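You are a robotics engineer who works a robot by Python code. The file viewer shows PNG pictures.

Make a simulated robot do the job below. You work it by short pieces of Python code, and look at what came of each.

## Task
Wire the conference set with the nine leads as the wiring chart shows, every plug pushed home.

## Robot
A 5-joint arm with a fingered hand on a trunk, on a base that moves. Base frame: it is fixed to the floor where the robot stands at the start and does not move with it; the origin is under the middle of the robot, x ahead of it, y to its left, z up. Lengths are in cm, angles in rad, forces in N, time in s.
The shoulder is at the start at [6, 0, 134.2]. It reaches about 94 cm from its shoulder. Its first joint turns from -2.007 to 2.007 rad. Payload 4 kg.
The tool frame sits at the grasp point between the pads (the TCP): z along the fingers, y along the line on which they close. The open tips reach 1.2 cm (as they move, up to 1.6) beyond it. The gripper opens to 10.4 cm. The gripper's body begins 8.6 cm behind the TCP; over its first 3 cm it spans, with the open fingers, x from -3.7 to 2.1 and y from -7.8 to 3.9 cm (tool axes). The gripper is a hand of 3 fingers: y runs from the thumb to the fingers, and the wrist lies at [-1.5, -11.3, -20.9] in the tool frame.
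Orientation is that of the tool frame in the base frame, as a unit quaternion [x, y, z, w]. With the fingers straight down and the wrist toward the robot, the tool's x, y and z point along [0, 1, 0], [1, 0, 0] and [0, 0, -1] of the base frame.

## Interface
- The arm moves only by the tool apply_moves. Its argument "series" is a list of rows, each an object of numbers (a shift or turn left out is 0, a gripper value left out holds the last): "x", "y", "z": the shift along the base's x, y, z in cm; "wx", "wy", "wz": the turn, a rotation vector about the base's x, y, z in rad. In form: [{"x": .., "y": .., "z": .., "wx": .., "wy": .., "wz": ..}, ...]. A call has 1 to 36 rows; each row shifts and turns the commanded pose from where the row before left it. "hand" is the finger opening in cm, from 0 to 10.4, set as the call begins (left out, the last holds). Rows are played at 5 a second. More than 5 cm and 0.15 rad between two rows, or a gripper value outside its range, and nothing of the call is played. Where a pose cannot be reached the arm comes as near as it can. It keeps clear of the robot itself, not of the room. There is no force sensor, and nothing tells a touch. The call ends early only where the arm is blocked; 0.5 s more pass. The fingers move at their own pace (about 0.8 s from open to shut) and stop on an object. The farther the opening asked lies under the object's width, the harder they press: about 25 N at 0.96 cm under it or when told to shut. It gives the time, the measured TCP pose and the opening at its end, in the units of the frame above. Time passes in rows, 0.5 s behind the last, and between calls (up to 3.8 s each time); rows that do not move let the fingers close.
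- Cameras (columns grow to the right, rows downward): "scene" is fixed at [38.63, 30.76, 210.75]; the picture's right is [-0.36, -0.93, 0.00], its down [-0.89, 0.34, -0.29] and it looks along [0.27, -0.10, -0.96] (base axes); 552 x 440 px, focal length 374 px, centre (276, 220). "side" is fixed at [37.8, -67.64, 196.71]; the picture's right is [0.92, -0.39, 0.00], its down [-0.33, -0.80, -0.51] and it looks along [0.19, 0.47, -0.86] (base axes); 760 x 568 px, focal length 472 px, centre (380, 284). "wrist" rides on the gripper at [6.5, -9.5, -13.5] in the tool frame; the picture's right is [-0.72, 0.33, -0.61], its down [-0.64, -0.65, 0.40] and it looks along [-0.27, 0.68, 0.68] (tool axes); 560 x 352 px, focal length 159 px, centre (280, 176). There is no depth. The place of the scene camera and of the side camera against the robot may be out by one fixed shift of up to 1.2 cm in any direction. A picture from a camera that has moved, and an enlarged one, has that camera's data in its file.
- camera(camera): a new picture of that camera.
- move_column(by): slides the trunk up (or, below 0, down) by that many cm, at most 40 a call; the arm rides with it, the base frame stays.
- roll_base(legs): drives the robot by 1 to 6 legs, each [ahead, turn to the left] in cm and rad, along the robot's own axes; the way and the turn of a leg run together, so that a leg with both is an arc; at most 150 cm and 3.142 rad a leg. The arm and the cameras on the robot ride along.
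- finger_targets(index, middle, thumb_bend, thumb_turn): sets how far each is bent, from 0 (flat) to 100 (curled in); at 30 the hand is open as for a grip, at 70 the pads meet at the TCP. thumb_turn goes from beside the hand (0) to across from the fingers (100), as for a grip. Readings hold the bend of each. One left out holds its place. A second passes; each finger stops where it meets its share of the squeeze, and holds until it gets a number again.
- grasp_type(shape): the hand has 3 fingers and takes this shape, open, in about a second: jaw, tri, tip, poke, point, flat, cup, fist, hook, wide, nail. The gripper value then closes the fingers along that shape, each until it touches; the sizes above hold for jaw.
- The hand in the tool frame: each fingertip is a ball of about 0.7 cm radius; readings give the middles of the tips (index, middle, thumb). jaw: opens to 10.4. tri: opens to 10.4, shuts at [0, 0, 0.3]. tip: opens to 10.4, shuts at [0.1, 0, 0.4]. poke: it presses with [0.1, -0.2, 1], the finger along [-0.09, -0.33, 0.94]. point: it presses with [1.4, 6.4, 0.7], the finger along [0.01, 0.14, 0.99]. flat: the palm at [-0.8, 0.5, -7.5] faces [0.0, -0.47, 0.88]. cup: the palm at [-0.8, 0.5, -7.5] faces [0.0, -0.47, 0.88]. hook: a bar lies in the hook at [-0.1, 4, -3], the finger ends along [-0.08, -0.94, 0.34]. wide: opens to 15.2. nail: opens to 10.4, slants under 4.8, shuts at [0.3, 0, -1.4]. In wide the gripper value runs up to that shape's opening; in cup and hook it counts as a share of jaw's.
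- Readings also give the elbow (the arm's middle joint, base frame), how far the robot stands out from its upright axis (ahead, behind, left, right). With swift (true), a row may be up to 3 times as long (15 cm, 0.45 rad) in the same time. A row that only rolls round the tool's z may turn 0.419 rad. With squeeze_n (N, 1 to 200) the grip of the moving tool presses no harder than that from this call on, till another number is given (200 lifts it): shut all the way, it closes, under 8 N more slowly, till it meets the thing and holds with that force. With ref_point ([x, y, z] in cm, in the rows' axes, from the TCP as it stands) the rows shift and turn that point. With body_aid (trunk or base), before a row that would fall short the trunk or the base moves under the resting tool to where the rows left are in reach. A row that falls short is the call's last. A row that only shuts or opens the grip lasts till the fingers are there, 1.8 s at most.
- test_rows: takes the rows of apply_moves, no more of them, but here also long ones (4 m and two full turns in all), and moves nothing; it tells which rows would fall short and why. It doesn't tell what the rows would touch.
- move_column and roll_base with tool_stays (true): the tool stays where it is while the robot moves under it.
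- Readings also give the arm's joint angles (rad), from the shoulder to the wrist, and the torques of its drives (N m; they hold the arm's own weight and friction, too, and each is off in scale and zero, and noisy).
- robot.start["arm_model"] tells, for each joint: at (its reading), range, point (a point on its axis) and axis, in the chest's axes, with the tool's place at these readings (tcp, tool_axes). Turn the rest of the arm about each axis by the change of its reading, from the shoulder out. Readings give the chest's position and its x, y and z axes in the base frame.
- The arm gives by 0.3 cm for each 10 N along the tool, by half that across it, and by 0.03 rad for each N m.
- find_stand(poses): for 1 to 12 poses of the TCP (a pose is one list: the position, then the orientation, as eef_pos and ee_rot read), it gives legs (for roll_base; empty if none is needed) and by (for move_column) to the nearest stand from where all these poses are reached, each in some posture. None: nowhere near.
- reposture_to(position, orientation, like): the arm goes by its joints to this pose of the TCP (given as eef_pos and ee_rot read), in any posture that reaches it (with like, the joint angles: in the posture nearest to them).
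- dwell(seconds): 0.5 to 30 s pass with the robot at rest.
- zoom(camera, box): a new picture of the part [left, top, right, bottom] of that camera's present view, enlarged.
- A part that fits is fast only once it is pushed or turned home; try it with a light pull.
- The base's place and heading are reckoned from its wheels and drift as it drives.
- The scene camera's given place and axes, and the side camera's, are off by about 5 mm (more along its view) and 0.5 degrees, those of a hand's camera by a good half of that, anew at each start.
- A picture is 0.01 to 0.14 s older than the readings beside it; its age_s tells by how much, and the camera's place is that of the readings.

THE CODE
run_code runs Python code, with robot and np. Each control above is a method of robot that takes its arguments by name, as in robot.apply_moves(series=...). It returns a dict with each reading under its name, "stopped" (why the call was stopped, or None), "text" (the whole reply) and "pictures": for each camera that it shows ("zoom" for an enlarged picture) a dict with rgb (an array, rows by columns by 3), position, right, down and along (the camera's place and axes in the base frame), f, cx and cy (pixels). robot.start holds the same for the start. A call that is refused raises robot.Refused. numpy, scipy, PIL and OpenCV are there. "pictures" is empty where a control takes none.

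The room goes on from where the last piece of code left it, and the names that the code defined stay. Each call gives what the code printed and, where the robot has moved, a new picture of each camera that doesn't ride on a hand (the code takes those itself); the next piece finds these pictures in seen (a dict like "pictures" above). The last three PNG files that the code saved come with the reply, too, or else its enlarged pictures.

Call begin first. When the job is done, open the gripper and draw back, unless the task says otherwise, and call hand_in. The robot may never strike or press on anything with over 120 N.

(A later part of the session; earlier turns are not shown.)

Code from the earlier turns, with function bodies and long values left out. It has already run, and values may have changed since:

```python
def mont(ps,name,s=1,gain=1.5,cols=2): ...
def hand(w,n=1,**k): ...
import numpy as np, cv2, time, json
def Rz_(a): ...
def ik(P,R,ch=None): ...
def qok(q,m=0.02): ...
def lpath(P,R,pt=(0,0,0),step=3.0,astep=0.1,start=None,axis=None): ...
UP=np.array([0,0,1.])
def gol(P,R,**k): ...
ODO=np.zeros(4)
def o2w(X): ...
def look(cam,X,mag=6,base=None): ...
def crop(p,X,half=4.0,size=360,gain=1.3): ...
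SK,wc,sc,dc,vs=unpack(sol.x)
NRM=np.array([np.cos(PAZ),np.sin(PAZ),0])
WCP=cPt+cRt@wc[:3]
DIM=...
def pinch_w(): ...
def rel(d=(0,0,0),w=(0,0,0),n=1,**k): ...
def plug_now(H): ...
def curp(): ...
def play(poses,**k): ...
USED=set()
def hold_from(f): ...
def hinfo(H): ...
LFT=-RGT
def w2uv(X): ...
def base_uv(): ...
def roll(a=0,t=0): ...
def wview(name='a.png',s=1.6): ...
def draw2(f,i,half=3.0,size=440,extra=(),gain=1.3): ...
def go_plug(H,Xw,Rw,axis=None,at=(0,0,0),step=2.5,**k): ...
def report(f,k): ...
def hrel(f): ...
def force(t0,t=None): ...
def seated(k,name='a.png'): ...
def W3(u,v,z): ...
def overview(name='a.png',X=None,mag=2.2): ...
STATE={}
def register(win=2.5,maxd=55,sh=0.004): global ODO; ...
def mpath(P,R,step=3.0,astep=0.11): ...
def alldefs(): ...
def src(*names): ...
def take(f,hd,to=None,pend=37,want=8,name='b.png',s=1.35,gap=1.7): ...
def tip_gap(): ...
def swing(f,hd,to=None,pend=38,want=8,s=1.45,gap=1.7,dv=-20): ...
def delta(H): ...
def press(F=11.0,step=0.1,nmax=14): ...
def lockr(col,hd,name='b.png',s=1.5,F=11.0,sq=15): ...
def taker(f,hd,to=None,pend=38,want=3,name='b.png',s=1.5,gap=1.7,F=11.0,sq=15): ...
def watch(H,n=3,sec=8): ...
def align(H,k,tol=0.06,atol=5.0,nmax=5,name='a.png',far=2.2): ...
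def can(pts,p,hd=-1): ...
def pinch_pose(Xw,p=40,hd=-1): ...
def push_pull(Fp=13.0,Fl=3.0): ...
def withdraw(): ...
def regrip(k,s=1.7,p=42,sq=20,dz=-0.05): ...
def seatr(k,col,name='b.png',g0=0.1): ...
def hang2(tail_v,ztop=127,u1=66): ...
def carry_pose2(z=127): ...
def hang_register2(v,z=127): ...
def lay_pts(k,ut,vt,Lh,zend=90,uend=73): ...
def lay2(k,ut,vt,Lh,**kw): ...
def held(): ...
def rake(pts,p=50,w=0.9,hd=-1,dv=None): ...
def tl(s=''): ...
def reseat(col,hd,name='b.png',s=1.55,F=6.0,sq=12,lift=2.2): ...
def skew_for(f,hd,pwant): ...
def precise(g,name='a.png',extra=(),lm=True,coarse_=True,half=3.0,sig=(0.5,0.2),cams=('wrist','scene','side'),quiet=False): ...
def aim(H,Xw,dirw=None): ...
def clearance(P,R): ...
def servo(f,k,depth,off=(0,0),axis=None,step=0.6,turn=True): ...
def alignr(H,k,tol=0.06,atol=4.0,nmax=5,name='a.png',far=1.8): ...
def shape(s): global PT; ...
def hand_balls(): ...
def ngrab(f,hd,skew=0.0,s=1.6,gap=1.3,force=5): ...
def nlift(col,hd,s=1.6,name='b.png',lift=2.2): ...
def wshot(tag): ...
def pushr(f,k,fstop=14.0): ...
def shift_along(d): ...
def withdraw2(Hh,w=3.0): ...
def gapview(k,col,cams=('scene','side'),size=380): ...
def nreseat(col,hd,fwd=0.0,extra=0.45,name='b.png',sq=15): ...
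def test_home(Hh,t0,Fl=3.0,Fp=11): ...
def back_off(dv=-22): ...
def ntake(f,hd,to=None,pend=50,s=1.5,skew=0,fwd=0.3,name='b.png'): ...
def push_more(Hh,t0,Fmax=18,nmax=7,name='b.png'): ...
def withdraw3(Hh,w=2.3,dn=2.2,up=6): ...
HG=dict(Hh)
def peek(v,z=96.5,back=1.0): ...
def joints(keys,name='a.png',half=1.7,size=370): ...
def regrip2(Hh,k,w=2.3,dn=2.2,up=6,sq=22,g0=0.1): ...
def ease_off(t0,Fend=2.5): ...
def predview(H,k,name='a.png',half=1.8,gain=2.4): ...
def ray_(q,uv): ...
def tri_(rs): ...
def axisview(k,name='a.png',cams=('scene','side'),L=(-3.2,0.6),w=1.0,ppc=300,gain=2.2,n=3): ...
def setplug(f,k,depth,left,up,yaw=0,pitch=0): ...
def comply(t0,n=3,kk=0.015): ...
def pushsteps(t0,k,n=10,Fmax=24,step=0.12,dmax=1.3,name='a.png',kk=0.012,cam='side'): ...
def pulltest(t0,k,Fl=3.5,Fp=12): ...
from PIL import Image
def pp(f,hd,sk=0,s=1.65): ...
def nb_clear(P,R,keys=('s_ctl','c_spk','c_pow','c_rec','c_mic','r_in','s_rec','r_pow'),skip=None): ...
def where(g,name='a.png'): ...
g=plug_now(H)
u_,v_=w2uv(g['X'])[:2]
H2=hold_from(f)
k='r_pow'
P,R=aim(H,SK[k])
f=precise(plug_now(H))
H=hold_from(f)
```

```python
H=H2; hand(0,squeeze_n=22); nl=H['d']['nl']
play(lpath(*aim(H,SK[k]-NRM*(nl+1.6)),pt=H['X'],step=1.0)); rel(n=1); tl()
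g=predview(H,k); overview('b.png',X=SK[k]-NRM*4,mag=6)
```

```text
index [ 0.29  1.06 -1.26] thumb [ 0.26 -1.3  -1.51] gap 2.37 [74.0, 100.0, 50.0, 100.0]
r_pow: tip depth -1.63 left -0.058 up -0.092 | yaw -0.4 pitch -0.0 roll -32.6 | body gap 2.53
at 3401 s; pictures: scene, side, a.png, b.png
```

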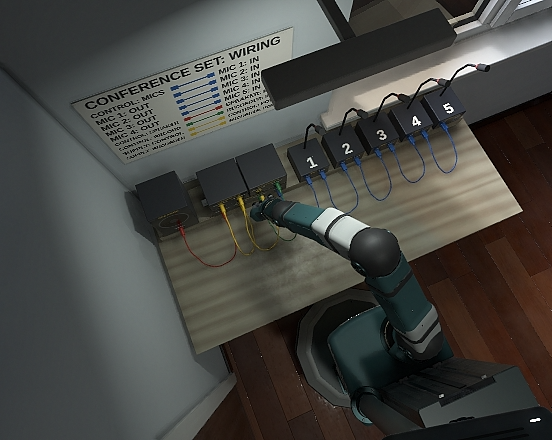

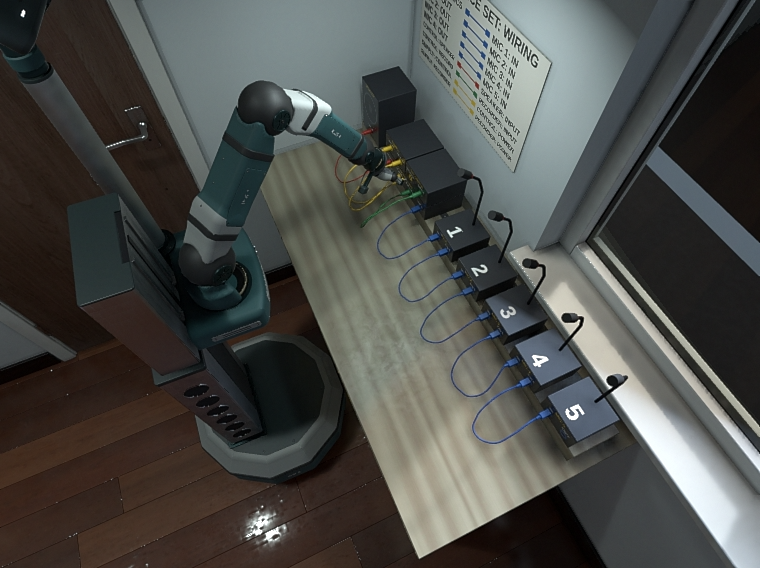

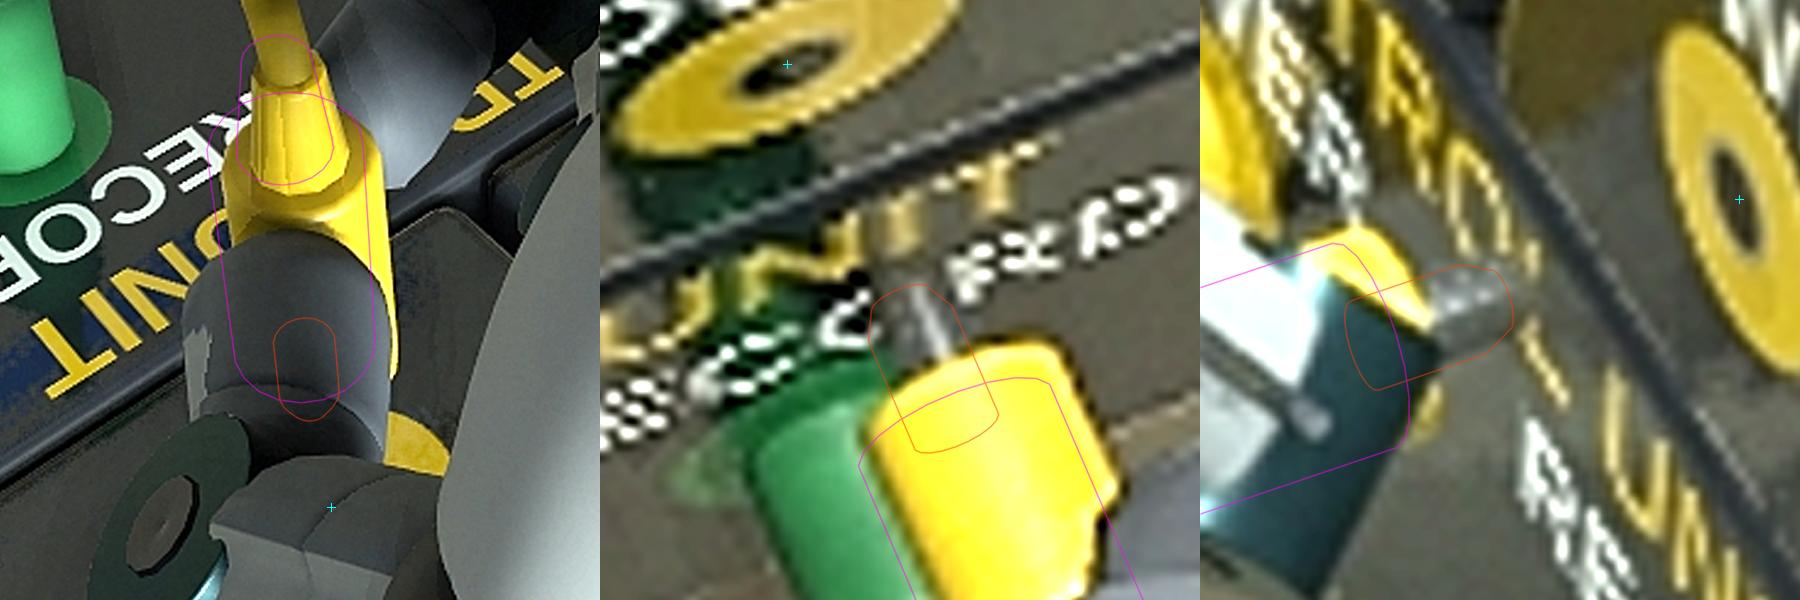

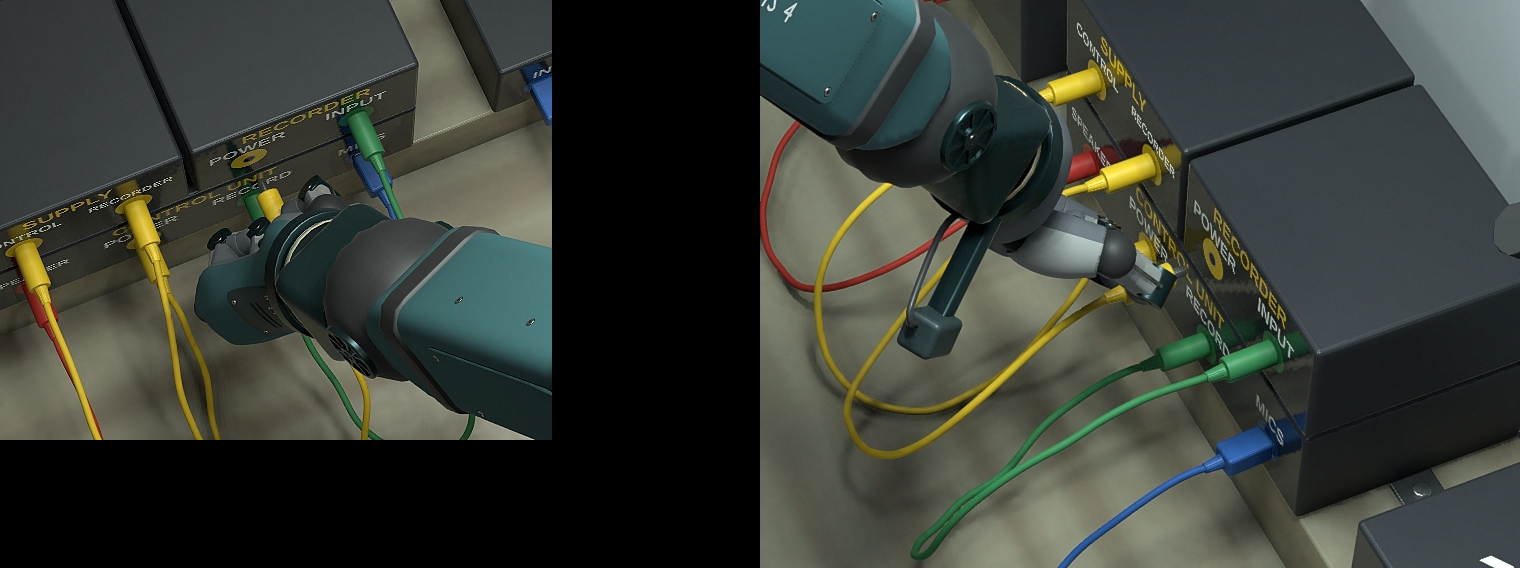

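```python
g.pop('qs',None); g['X']=g['X']+NRM*0.17+UP*0.05
f=precise(g,name=None,coarse_=False); report(f,k); hinfo(hold_from(f))
if abs(np.degrees(np.arcsin(f['R'][2,0])))>3.5: f=setplug(f,k,-1.45,-0.06,-0.04)
g=servo(f,k,-0.4,turn=False); rel(n=1); held()
f=precise(g,name=None,coarse_=False); report(f,k); hinfo(hold_from(f))
mont([draw2(f,i,2.2,500,extra=[SK[k]],gain=2.0) for i in range(3)],'a.png',1,1,3)
EA=axisview(k,name='b.png',L=(-2.8,0.6),n=2,ppc=260,gain=1.8)
```

```text
lm ['r_in*', 'c_mic*', 'c_rec*', 'm1i*', 'spk_in*'] [0.2 0.2 0.2 0.1 0.1] [ 0.015 -0.162 -0.06   0.001 -0.001 -0.   ]
y X [81.812 19.668 91.702] az/pitch/roll deg [  3.9  -1.7 -32.6] sd [0.013 0.011 0.022 0.01  0.012 0.015] rms [0.4  0.27 0.4 ] n [3, 14, 11]
r_pow: tip depth -1.52 left -0.100 up 0.022 | yaw 1.9 pitch -1.7 roll -32.6 | body gap 2.41
in hand: X [-1.025 -0.138  0.161] p 44.0 skew -0.0 roll 0.0
lm ['r_in*', 'c_mic*', 'c_rec*', 'm1i*', 'spk_in*'] [0.  0.1 0.  0.  0. ] [ 0.169 -0.095  0.038  0.    -0.001  0.   ]
y X [82.983 19.774 91.575] az/pitch/roll deg [  3.4  -0.8 -32.9] sd [0.013 0.011 0.024 0.01  0.013 0.014] rms [0.41 0.36 0.44] n [3, 16, 10]
r_pow: tip depth -0.34 left -0.041 up -0.091 | yaw 1.5 pitch -0.8 roll -32.9 | body gap 1.24
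in hand: X [-1.045 -0.134  0.174] p 44.7 skew -1.0 roll -0.0
scene up in the picture = left 0.99, z -0.11
side up in the picture = left 0.77, z 0.63
at 3402 s; pictures: scene, side, a.png, b.png
```

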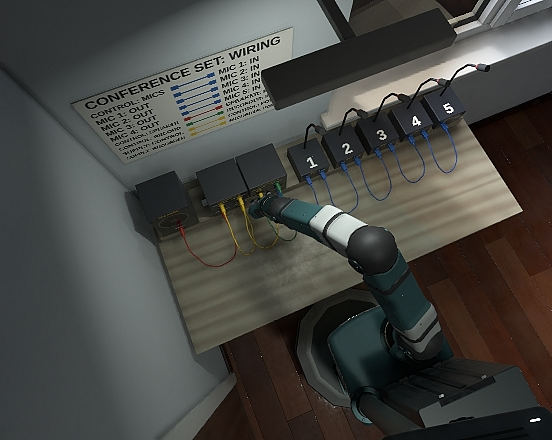

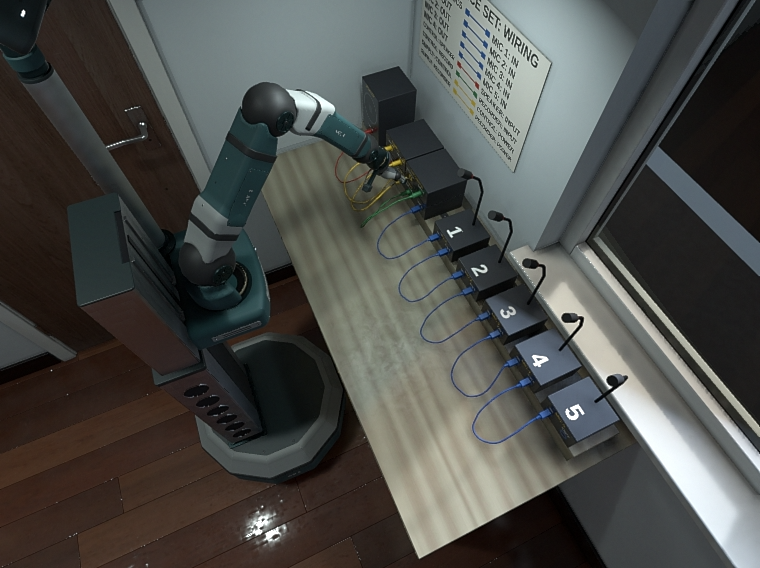

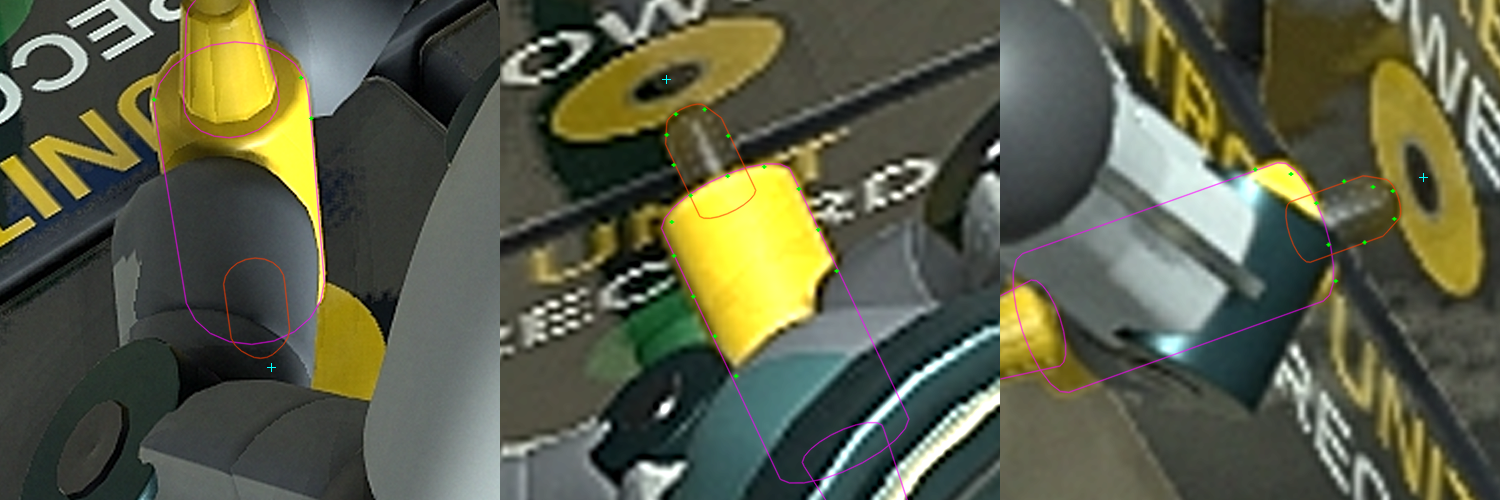

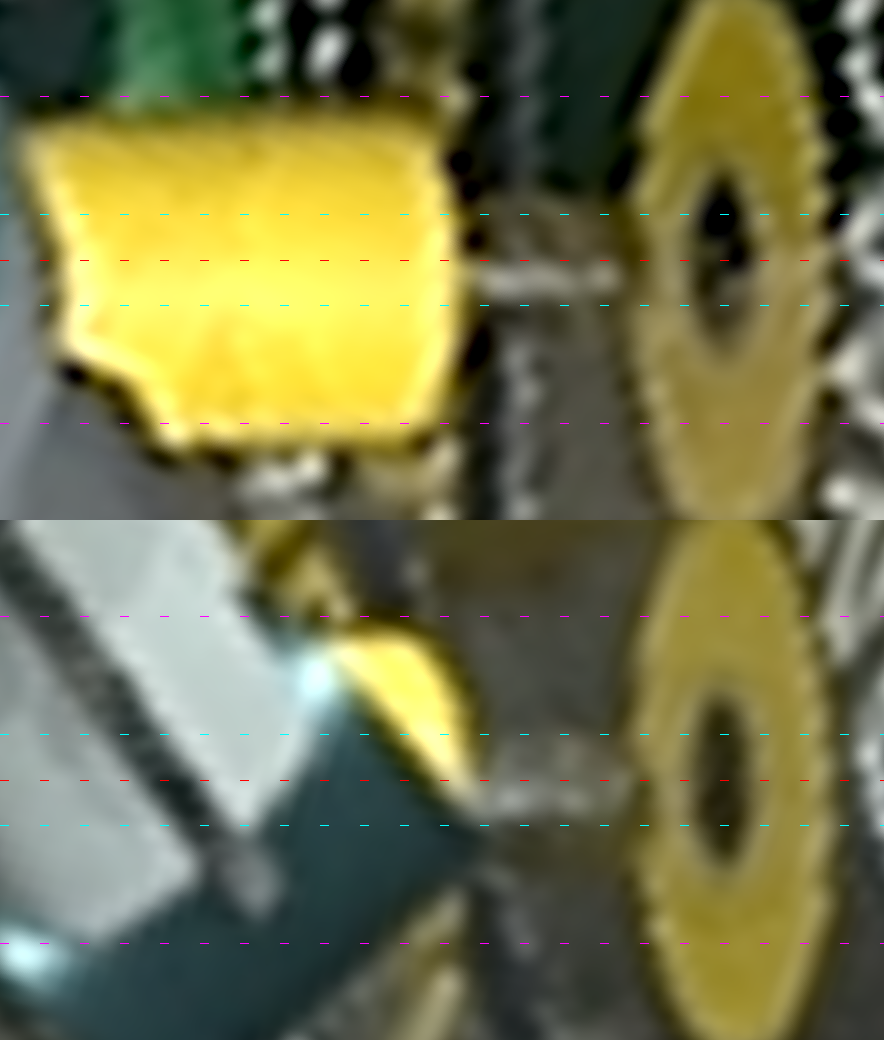

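```python
g=servo(f,k,-0.35,off=(0.01,-0.01),turn=False); rel(n=1); held()
f=precise(g,name=None,coarse_=False); d,a=report(f,k)
EA=axisview(k,name='b.png',L=(-2.8,0.6),n=1,ppc=200,gain=1.8)
if max(abs(d[1]),abs(d[2]))<0.07:
    Hh=hrel(f); STATE.update(f=f,k=k); ok,t0=pushr(f,k)
    P,R=curp(); Pw=o2w(P); Rw=Rz_(ODO[3])@R; STATE.update(Hh=Hh,X=Pw+Rw@Hh['X'],a=Rw@Hh['R'][:,0])
    Xp=SK[k]-NRM*1.0; mont([crop(look(c,Xp,6),Xp,2.4,600,1.8) for c in ('wrist','scene','side')],'a.png',1,1,3)
```

```text
lm ['r_in*', 'c_mic*', 'c_rec*', 'm1i*', 'spk_in*'] [0. 0. 0. 0. 0.] [ 0.128 -0.089 -0.084 -0.    -0.    -0.002]
y X [82.99  19.793 91.663] az/pitch/roll deg [  3.6  -1.  -33. ] sd [0.013 0.011 0.023 0.01  0.013 0.014] rms [0.5  0.52 0.63] n [3, 15, 12]
r_pow: tip depth -0.33 left -0.019 up -0.006 | yaw 1.7 pitch -1.0 roll -33.0 | body gap 1.23
scene up in the picture = left 0.99, z -0.11
side up in the picture = left 0.77, z 0.63
r_pow: tip depth -0.33 left -0.019 up -0.006 | yaw 1.7 pitch -1.0 roll -33.0 | body gap 1.23
gap 1.23: 0.15>0.32 F(0 -0 -0) | 0.30>0.16 F(-0 -0 0) | 0.45>0.47 F(-0 1 0) | 0.60>0.72 F(2 -0 -0) | 0.75>0.76 F(3 0 1) | 0.90>0.87 F(3 1 -0) | 1.05>0.96 F(4 1 0) | 1.20>0.99 F(7 -2 2) | 1.35>1.17 F(9 -1 2) | 1.50>1.55 F(8 -1 0) | 1.65>1.72 F(7 -1 2) not sure
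 index [ 0.26  1.07 -1.38] thumb [ 0.45 -1.12 -1.56] gap 2.21 [74.0, 100.0, 50.0, 100.0]
at 3411 s; pictures: scene, side, b.png, a.png
```

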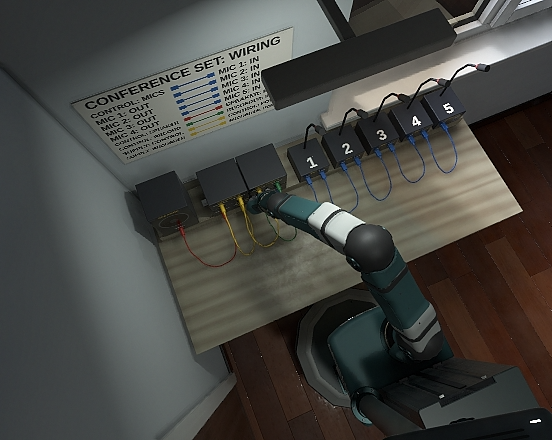

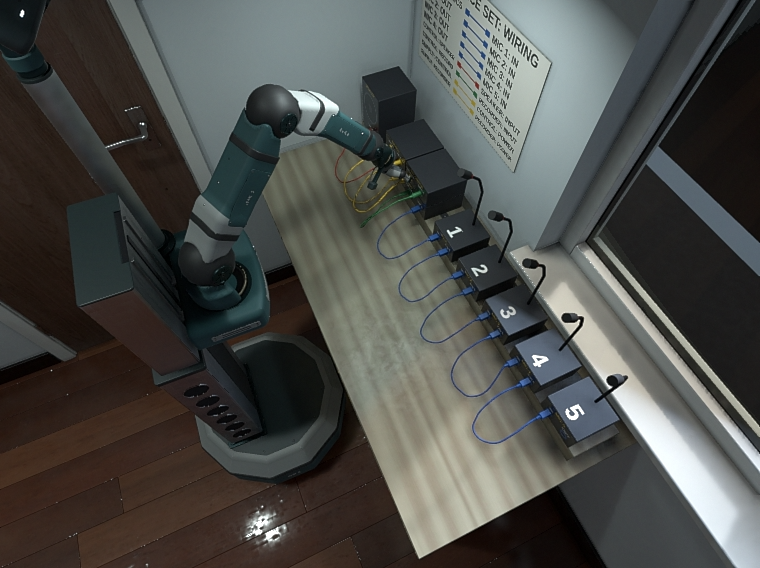

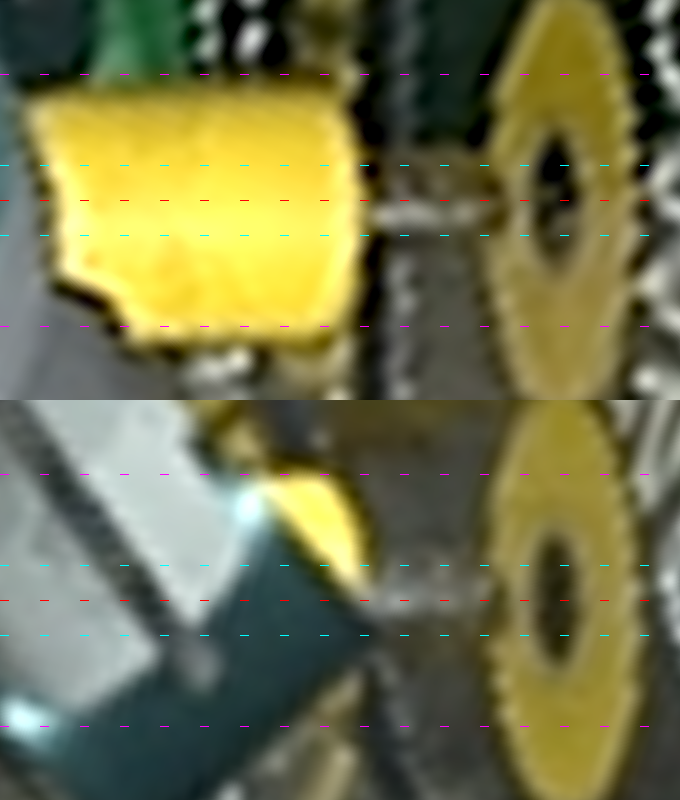

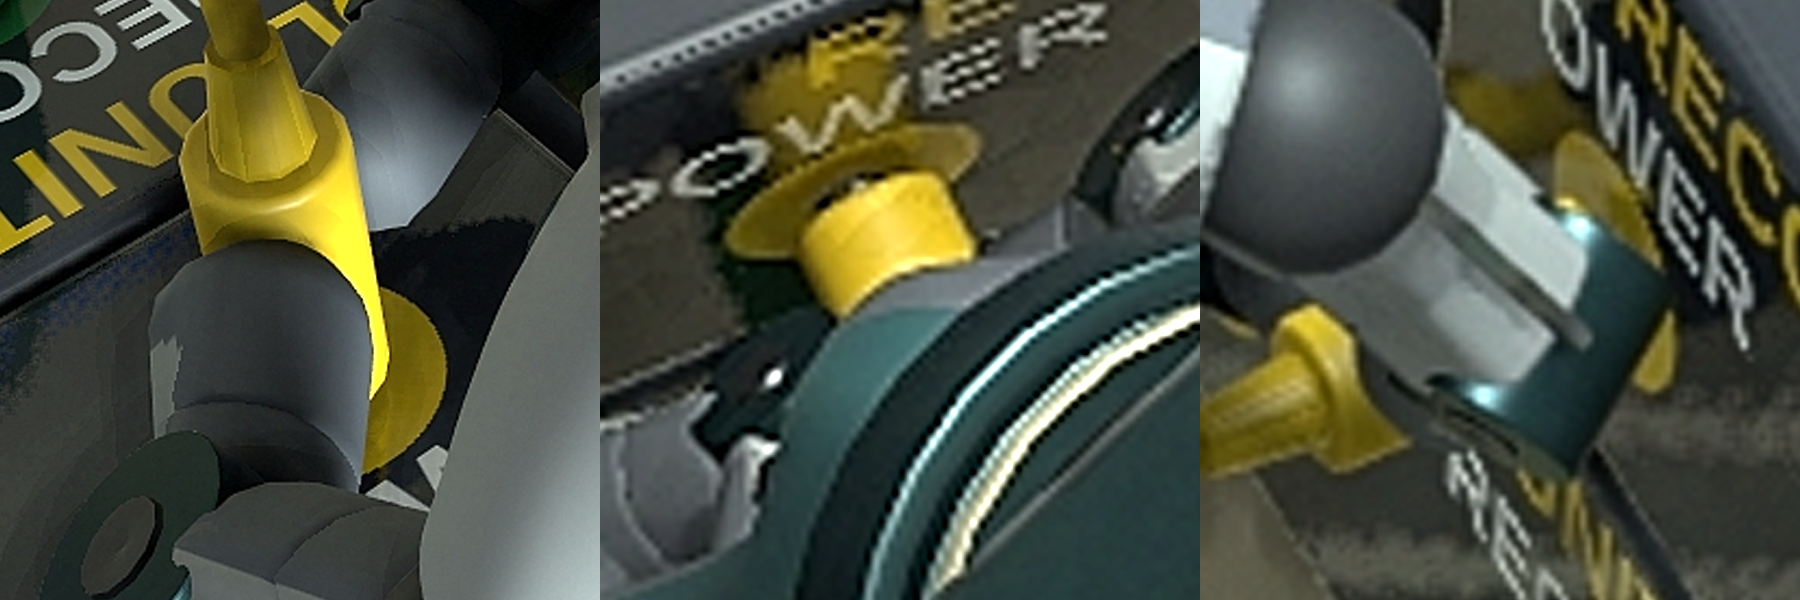

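```python
hand(0,squeeze_n=32); rel(n=2); tl('firm'); d=pinch_w()-SK[k]; print(d@NRM,d@LFT,d[2],force(t0))
pushsteps(t0,k,n=5,Fmax=15,step=0.09,dmax=0.45,cam='scene',name='a.png',kk=0.008); d=pinch_w()-SK[k]; print(d@NRM,d@LFT,d[2])
```

```text
firm index [ 0.43  1.08 -1.4 ] thumb [ 0.45 -1.12 -1.56] gap 2.21 [74.0, 100.0, 50.0, 100.0]
-1.7899823446321788 0.2540783025209833 0.2417855885035607 [ 5.916 -0.684  0.317]
0.00 F(6 -1 1) | 0.01 F(9 -1 -1) | 0.29 F(9 -1 -1) | 0.30 F(12 4 -3) | 0.38 F(13 4 -2)
 index [ 0.43  1.08 -1.4 ] thumb [ 0.43 -1.17 -1.66] gap 2.26 [75.0, 100.0, 50.0, 100.0]
-1.41115071439556 0.19790274979820133 0.29110514652531094
at 3414 s; pictures: scene, side, a.png
```

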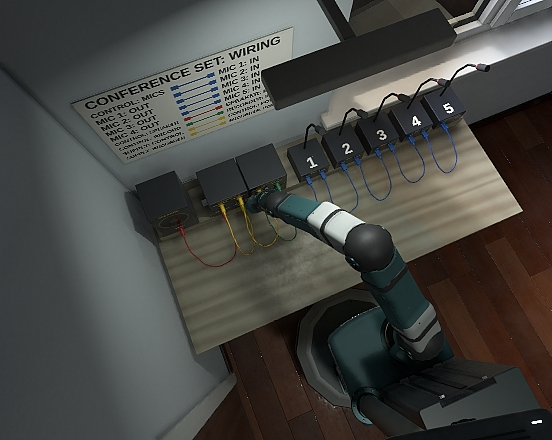

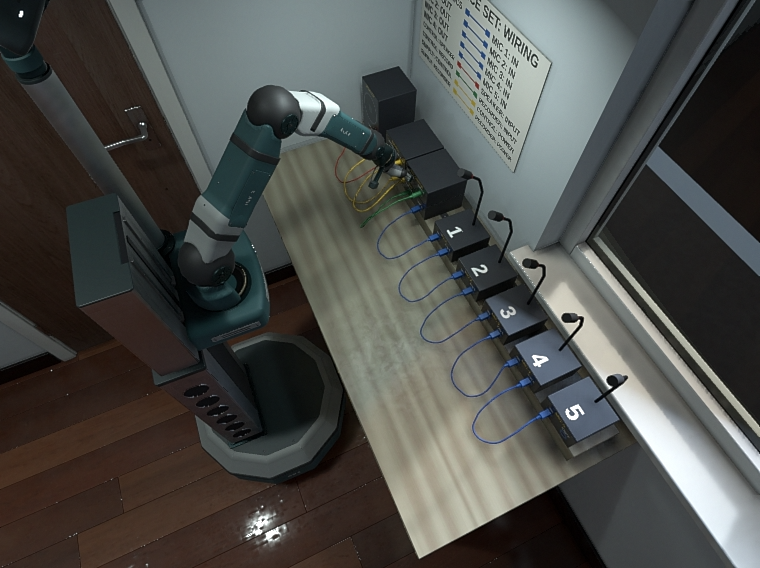

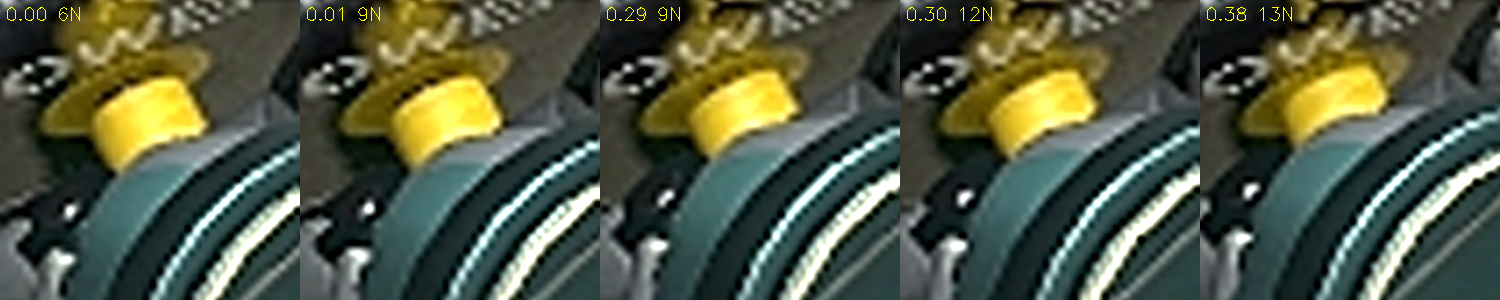

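```python
pushsteps(t0,k,n=3,Fmax=16,step=0.07,dmax=0.25,cam='scene',name='b.png',kk=0.008); d=pinch_w()-SK[k]; print(d@NRM,d@LFT,d[2])
Xp=SK[k]-NRM*1.0; mont([crop(look(c,Xp,6),Xp,2.6,600,1.8) for c in ('wrist','scene','side')],'a.png',1,1,3)
```

```text
0.00 F(15 4 -3) | 0.04 F(15 3 -2) | 0.14 F(18 0 -2)
 index [ 0.33  1.03 -1.53] thumb [ 0.44 -1.38 -1.64] gap 2.42 [75.0, 100.0, 50.0, 100.0]
-1.267238624867754 0.3361694526643939 0.12307180132317797
at 3416 s; pictures: scene, side, b.png, a.png
```

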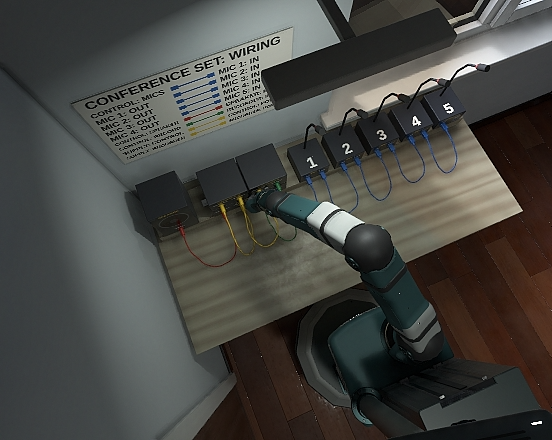

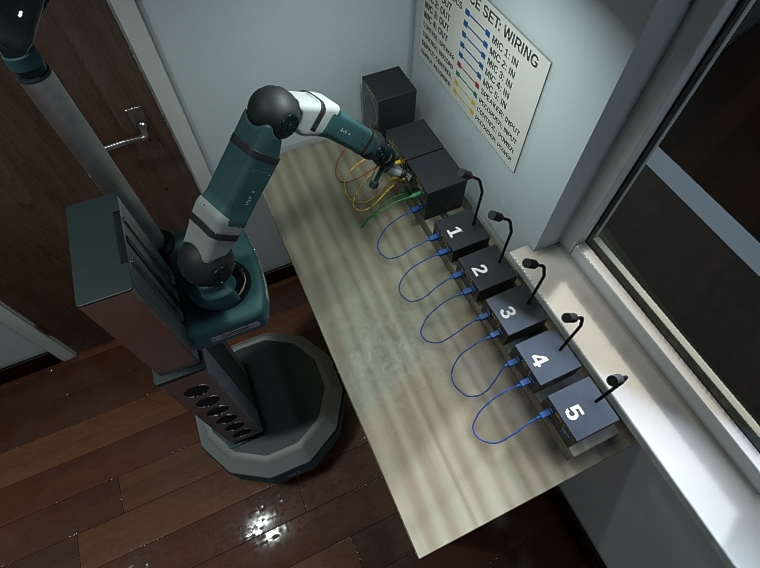

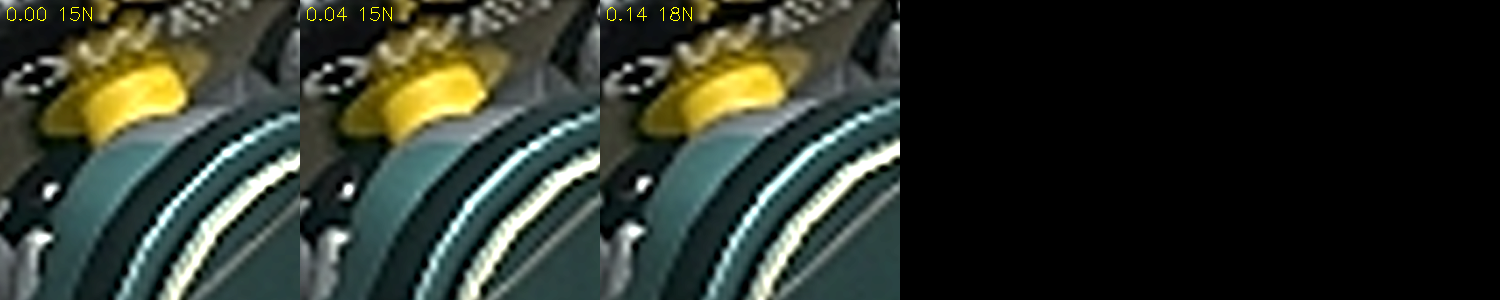

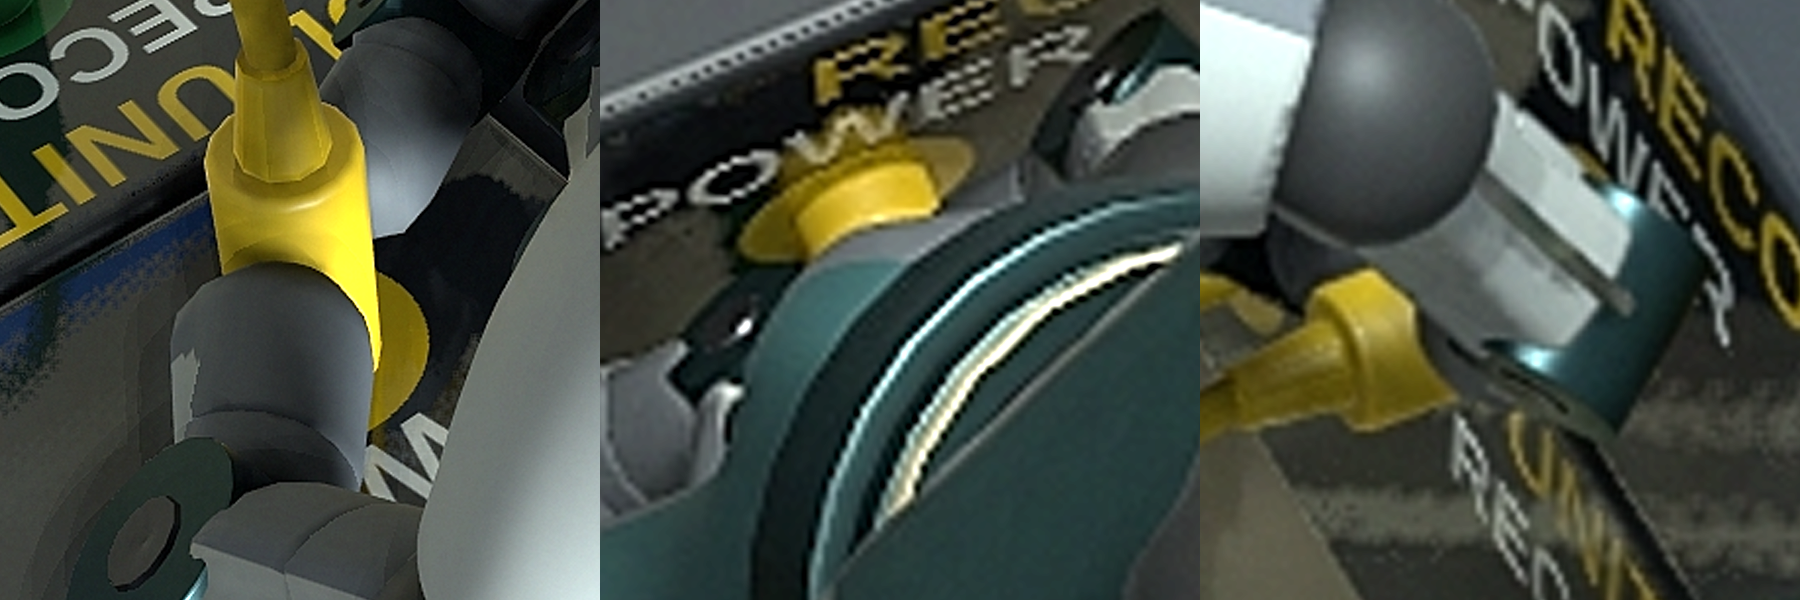

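```python
for i in range(6):
    shift_along(-0.08); F=force(t0); print(F.round(1),end=' ')
    if F[0]<9: break
hand(0,squeeze_n=5); rel(n=2); print(force(t0))
hand(DIM['y']['W']+0.7,squeeze_n=5); rel(n=2); tl('open'); shift_along(-0.4)
withdraw3(Hh,w=2.1,dn=2.2); USED.add(k); back_off(-25)
ims=[]
for kk_,c in (('s_ctl','y'),('s_rec','y'),('r_pow','y'),('c_pow','y'),('r_in','g'),('c_rec','g')): ims.append(np.vstack(gapview(kk_,c,size=320)))
Image.fromarray(np.hstack(ims)).save('a.png')
```

```text
[20.3 -3.  -0.5] [14.9 -8.4  4.9] [12.9 -8.1  5. ] [ 9.9 -9.8  7.4] [ 5.3 -7.1  5.8] [ 4.629 -7.502  4.151]
open index [ 0.29  1.66 -1.36] thumb [ 0.26 -1.7  -1.48] gap 3.36 [72.0, 94.0, 50.0, 100.0]
s_ctl gap [(0.03, 0.53), (0.03, 0.81)]
s_rec gap [(0.21, 0.22), (0.12, 0.62)]
r_pow gap [(0.0, 0.27), (0.07, 0.59)]
c_pow gap [(0.1, 0.66), (0.08, 0.54)]
r_in gap [(0.07, 0.51), (0.14, 0.68)]
c_rec gap [(0.12, 0.83), (0.12, 0.83)]
at 3434 s; pictures: scene, side, a.png
```

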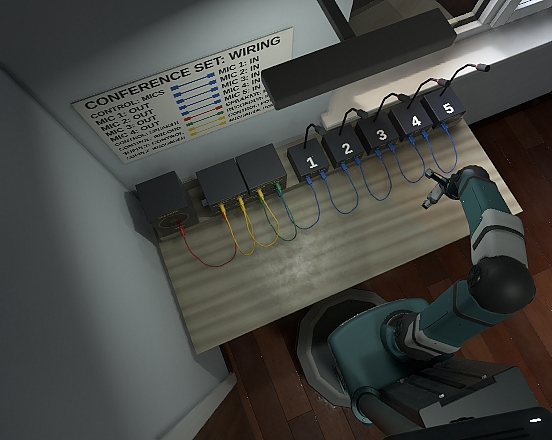

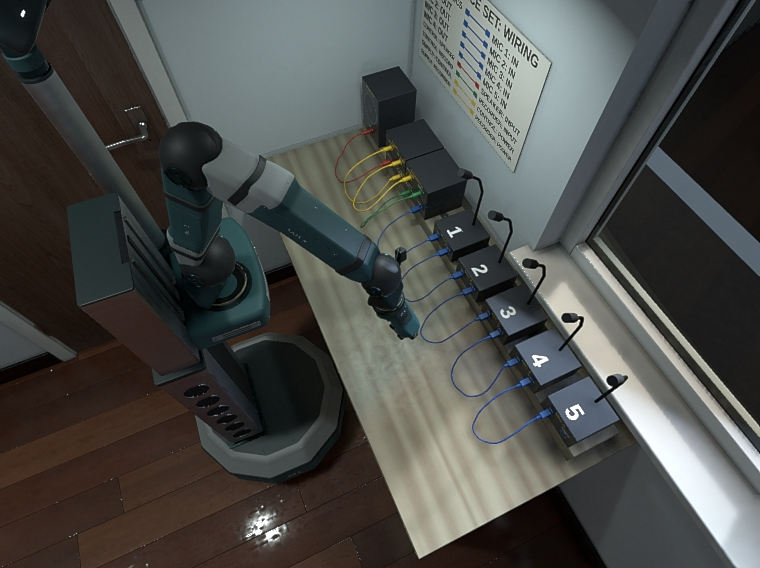

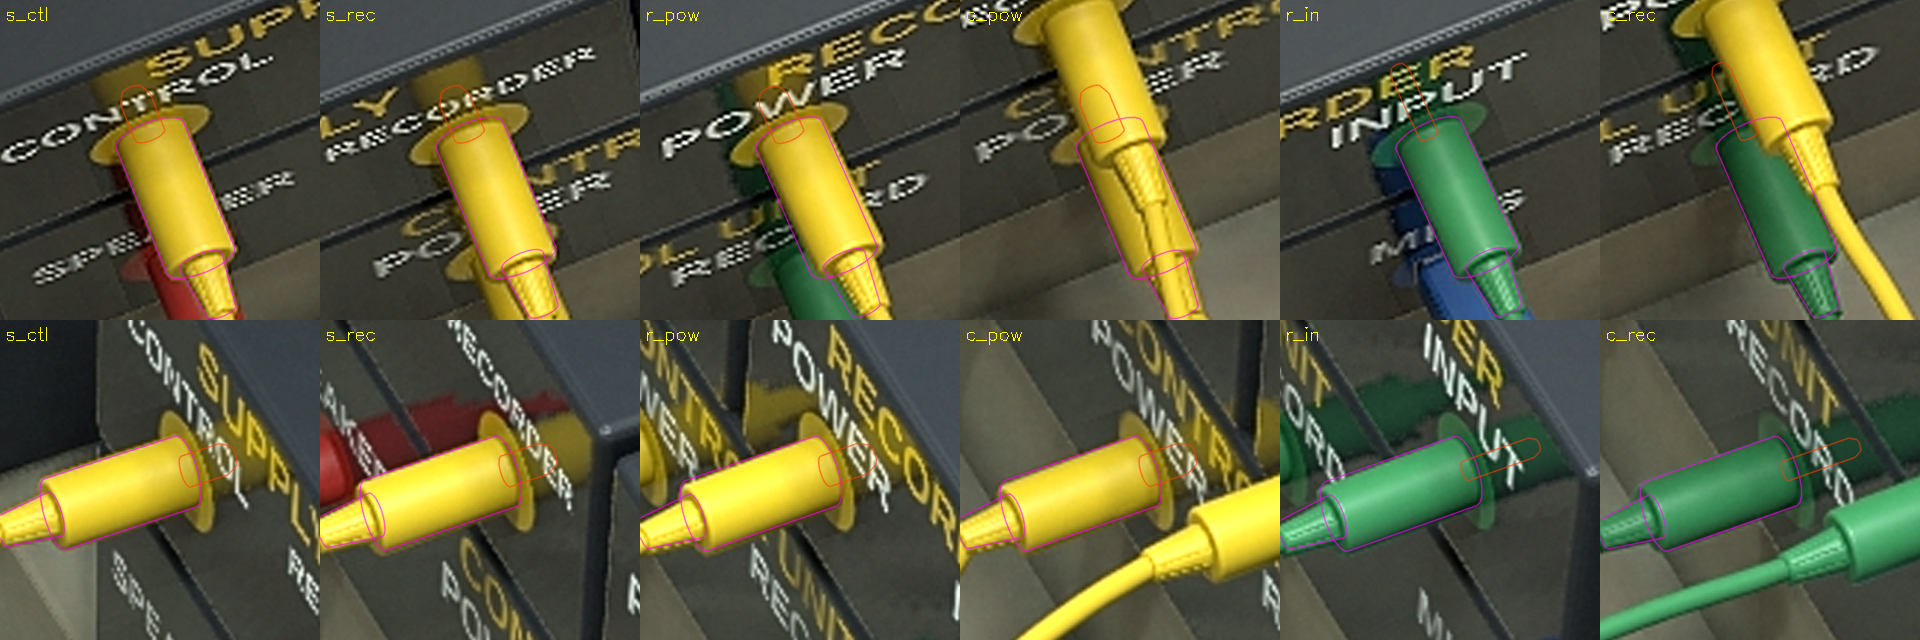

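```python
for n in ['peek','joints','seated','seatr','view_pose','look']: print(src(n))
```

```text
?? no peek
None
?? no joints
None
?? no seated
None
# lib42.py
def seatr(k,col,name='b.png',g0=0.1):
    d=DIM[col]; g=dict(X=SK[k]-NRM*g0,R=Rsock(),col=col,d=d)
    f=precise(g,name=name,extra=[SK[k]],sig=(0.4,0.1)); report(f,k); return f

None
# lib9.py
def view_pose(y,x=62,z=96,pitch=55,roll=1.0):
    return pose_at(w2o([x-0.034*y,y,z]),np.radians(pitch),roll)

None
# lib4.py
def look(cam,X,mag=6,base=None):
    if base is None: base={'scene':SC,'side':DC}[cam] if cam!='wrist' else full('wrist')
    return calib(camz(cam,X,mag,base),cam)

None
at 3434 s; pictures: none, as the robot has not moved
```

```python
import inspect,dis
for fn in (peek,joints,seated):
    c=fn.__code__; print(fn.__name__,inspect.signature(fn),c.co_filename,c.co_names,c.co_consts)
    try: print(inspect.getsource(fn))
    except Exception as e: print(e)
import glob,os
print(os.getcwd()); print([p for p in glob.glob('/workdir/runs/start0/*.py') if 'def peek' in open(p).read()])
print(src('pose_at'))
```

```text
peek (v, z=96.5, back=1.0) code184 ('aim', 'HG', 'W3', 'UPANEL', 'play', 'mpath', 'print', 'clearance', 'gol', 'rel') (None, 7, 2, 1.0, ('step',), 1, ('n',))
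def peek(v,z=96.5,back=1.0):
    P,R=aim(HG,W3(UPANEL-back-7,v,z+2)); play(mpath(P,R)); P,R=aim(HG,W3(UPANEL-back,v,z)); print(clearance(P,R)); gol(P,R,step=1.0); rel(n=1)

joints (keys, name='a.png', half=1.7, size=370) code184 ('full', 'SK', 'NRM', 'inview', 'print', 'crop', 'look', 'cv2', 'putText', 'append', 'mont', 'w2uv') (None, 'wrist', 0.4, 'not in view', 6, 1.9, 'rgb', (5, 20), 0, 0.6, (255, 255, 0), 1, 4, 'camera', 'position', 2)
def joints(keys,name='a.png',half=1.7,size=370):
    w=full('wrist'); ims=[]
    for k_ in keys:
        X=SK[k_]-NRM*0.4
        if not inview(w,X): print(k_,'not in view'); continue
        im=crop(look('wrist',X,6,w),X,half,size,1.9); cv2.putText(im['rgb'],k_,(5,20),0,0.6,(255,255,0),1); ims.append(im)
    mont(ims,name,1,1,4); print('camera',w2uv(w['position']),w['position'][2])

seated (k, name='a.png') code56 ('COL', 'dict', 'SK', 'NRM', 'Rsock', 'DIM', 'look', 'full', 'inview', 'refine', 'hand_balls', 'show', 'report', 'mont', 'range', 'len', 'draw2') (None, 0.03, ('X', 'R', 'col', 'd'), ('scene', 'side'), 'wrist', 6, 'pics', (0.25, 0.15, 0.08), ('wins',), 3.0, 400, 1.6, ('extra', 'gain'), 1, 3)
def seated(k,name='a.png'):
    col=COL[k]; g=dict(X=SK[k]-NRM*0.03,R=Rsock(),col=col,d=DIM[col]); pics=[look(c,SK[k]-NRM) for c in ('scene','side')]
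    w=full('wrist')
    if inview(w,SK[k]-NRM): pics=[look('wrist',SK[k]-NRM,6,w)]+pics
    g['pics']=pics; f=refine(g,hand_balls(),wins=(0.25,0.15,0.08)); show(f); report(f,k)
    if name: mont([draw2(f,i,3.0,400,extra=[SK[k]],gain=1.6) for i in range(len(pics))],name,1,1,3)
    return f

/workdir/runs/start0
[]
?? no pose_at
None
at 3434 s; pictures: none, as the robot has not moved
```

```python
hinfo(HG); hand(2.0,squeeze_n=5)
def campose(P,R):
    c=o2w(P)+Rz_(ODO[3])@R@WCP; return np.r_[w2uv(c)[:2],c[2]].round(1)
for u,v,z in [(84,27,100),(86,27,100),(87,27,100),(87,30,100)]:
    P,R=aim(HG,W3(u,v,z)); q=ik(P,R); print((u,v,z),qok(q),campose(P,R),clearance(P,R),nb_clear(P,R))
```

```text
in hand: X [ 1.87  -0.372 -0.429] p 56.2 skew -5.7 roll -0.1
Traceback (most recent call last):
  File "code248", line 5, in <module>
    P,R=aim(HG,W3(u,v,z)); q=ik(P,R); print((u,v,z),qok(q),campose(P,R),clearance(P,R),nb_clear(P,R))
                                                                                       ~~~~~~~~^^^^^
  File "code218", line 7, in nb_clear
    out['panel']=round(float(84.85-max(c@NRM+r for c,r in B if c[2]-r<95.3)),1)
                                   ~~~^^^^^^^^^^^^^^^^^^^^^^^^^^^^^^^^^^^^^
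ValueError: max() iterable argument is empty
at 3434 s; pictures: scene, side
```

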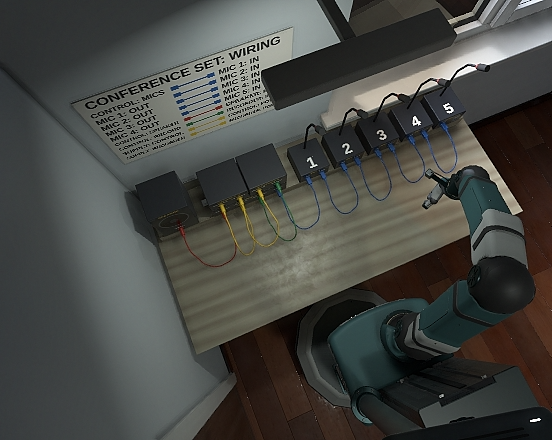

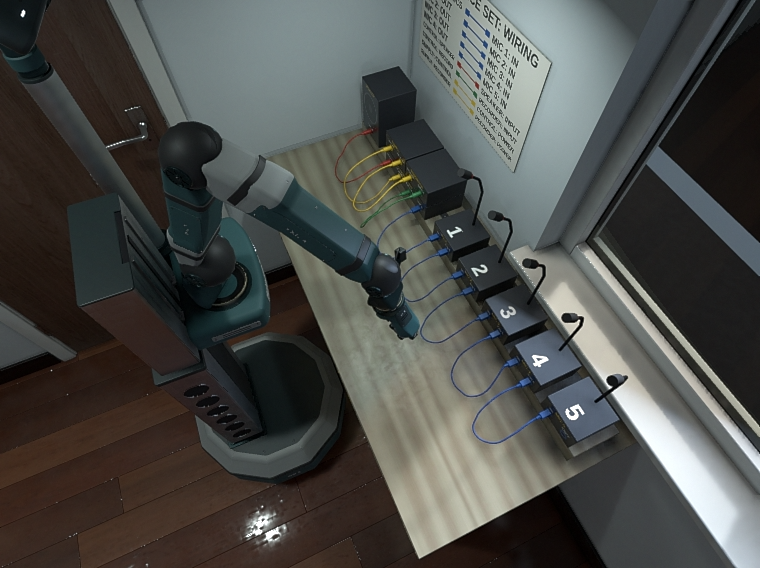

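```python
for u,v,z in [(84,27,100),(86,27,100),(87,27,100),(87,30,100),(86,20,100)]:
    P,R=aim(HG,W3(u,v,z)); q=ik(P,R); print((u,v,z),qok(q),campose(P,R),clearance(P,R))
```

```text
(84, 27, 100) True [ 81.2  21.  114.8] {'u': np.float64(83.3), 'v': np.float64(29.5), 'z': np.float64(96.0)}
(86, 27, 100) True [ 83.2  21.2 114.8] {'u': np.float64(85.3), 'v': np.float64(29.6), 'z': np.float64(96.0)}
(87, 27, 100) True [ 84.2  21.2 114.9] {'u': np.float64(86.3), 'v': np.float64(29.6), 'z': np.float64(96.0)}
(87, 30, 100) True [ 84.2  23.9 114.7] {'u': np.float64(86.3), 'v': np.float64(32.5), 'z': np.float64(95.9)}
(86, 20, 100) True [ 83.2  15.  115.1] {'u': np.float64(85.3), 'v': np.float64(22.7), 'z': np.float64(96.2)}
at 3434 s; pictures: none, as the robot has not moved
```

```python
play(mpath(*aim(HG,W3(72,24,104)))); gol(*aim(HG,W3(86,24,101)),step=1.5); rel(n=2); register(win=2)
joints(['s_ctl','s_rec','r_pow','r_in','c_spk','c_pow','c_rec','c_mic'],half=1.5,size=450); wview('b.png',1.4)
```

```text
too few landmarks []
camera [83.077 18.597] 115.923408432399
at 3444 s; pictures: scene, side, a.png, b.png
```

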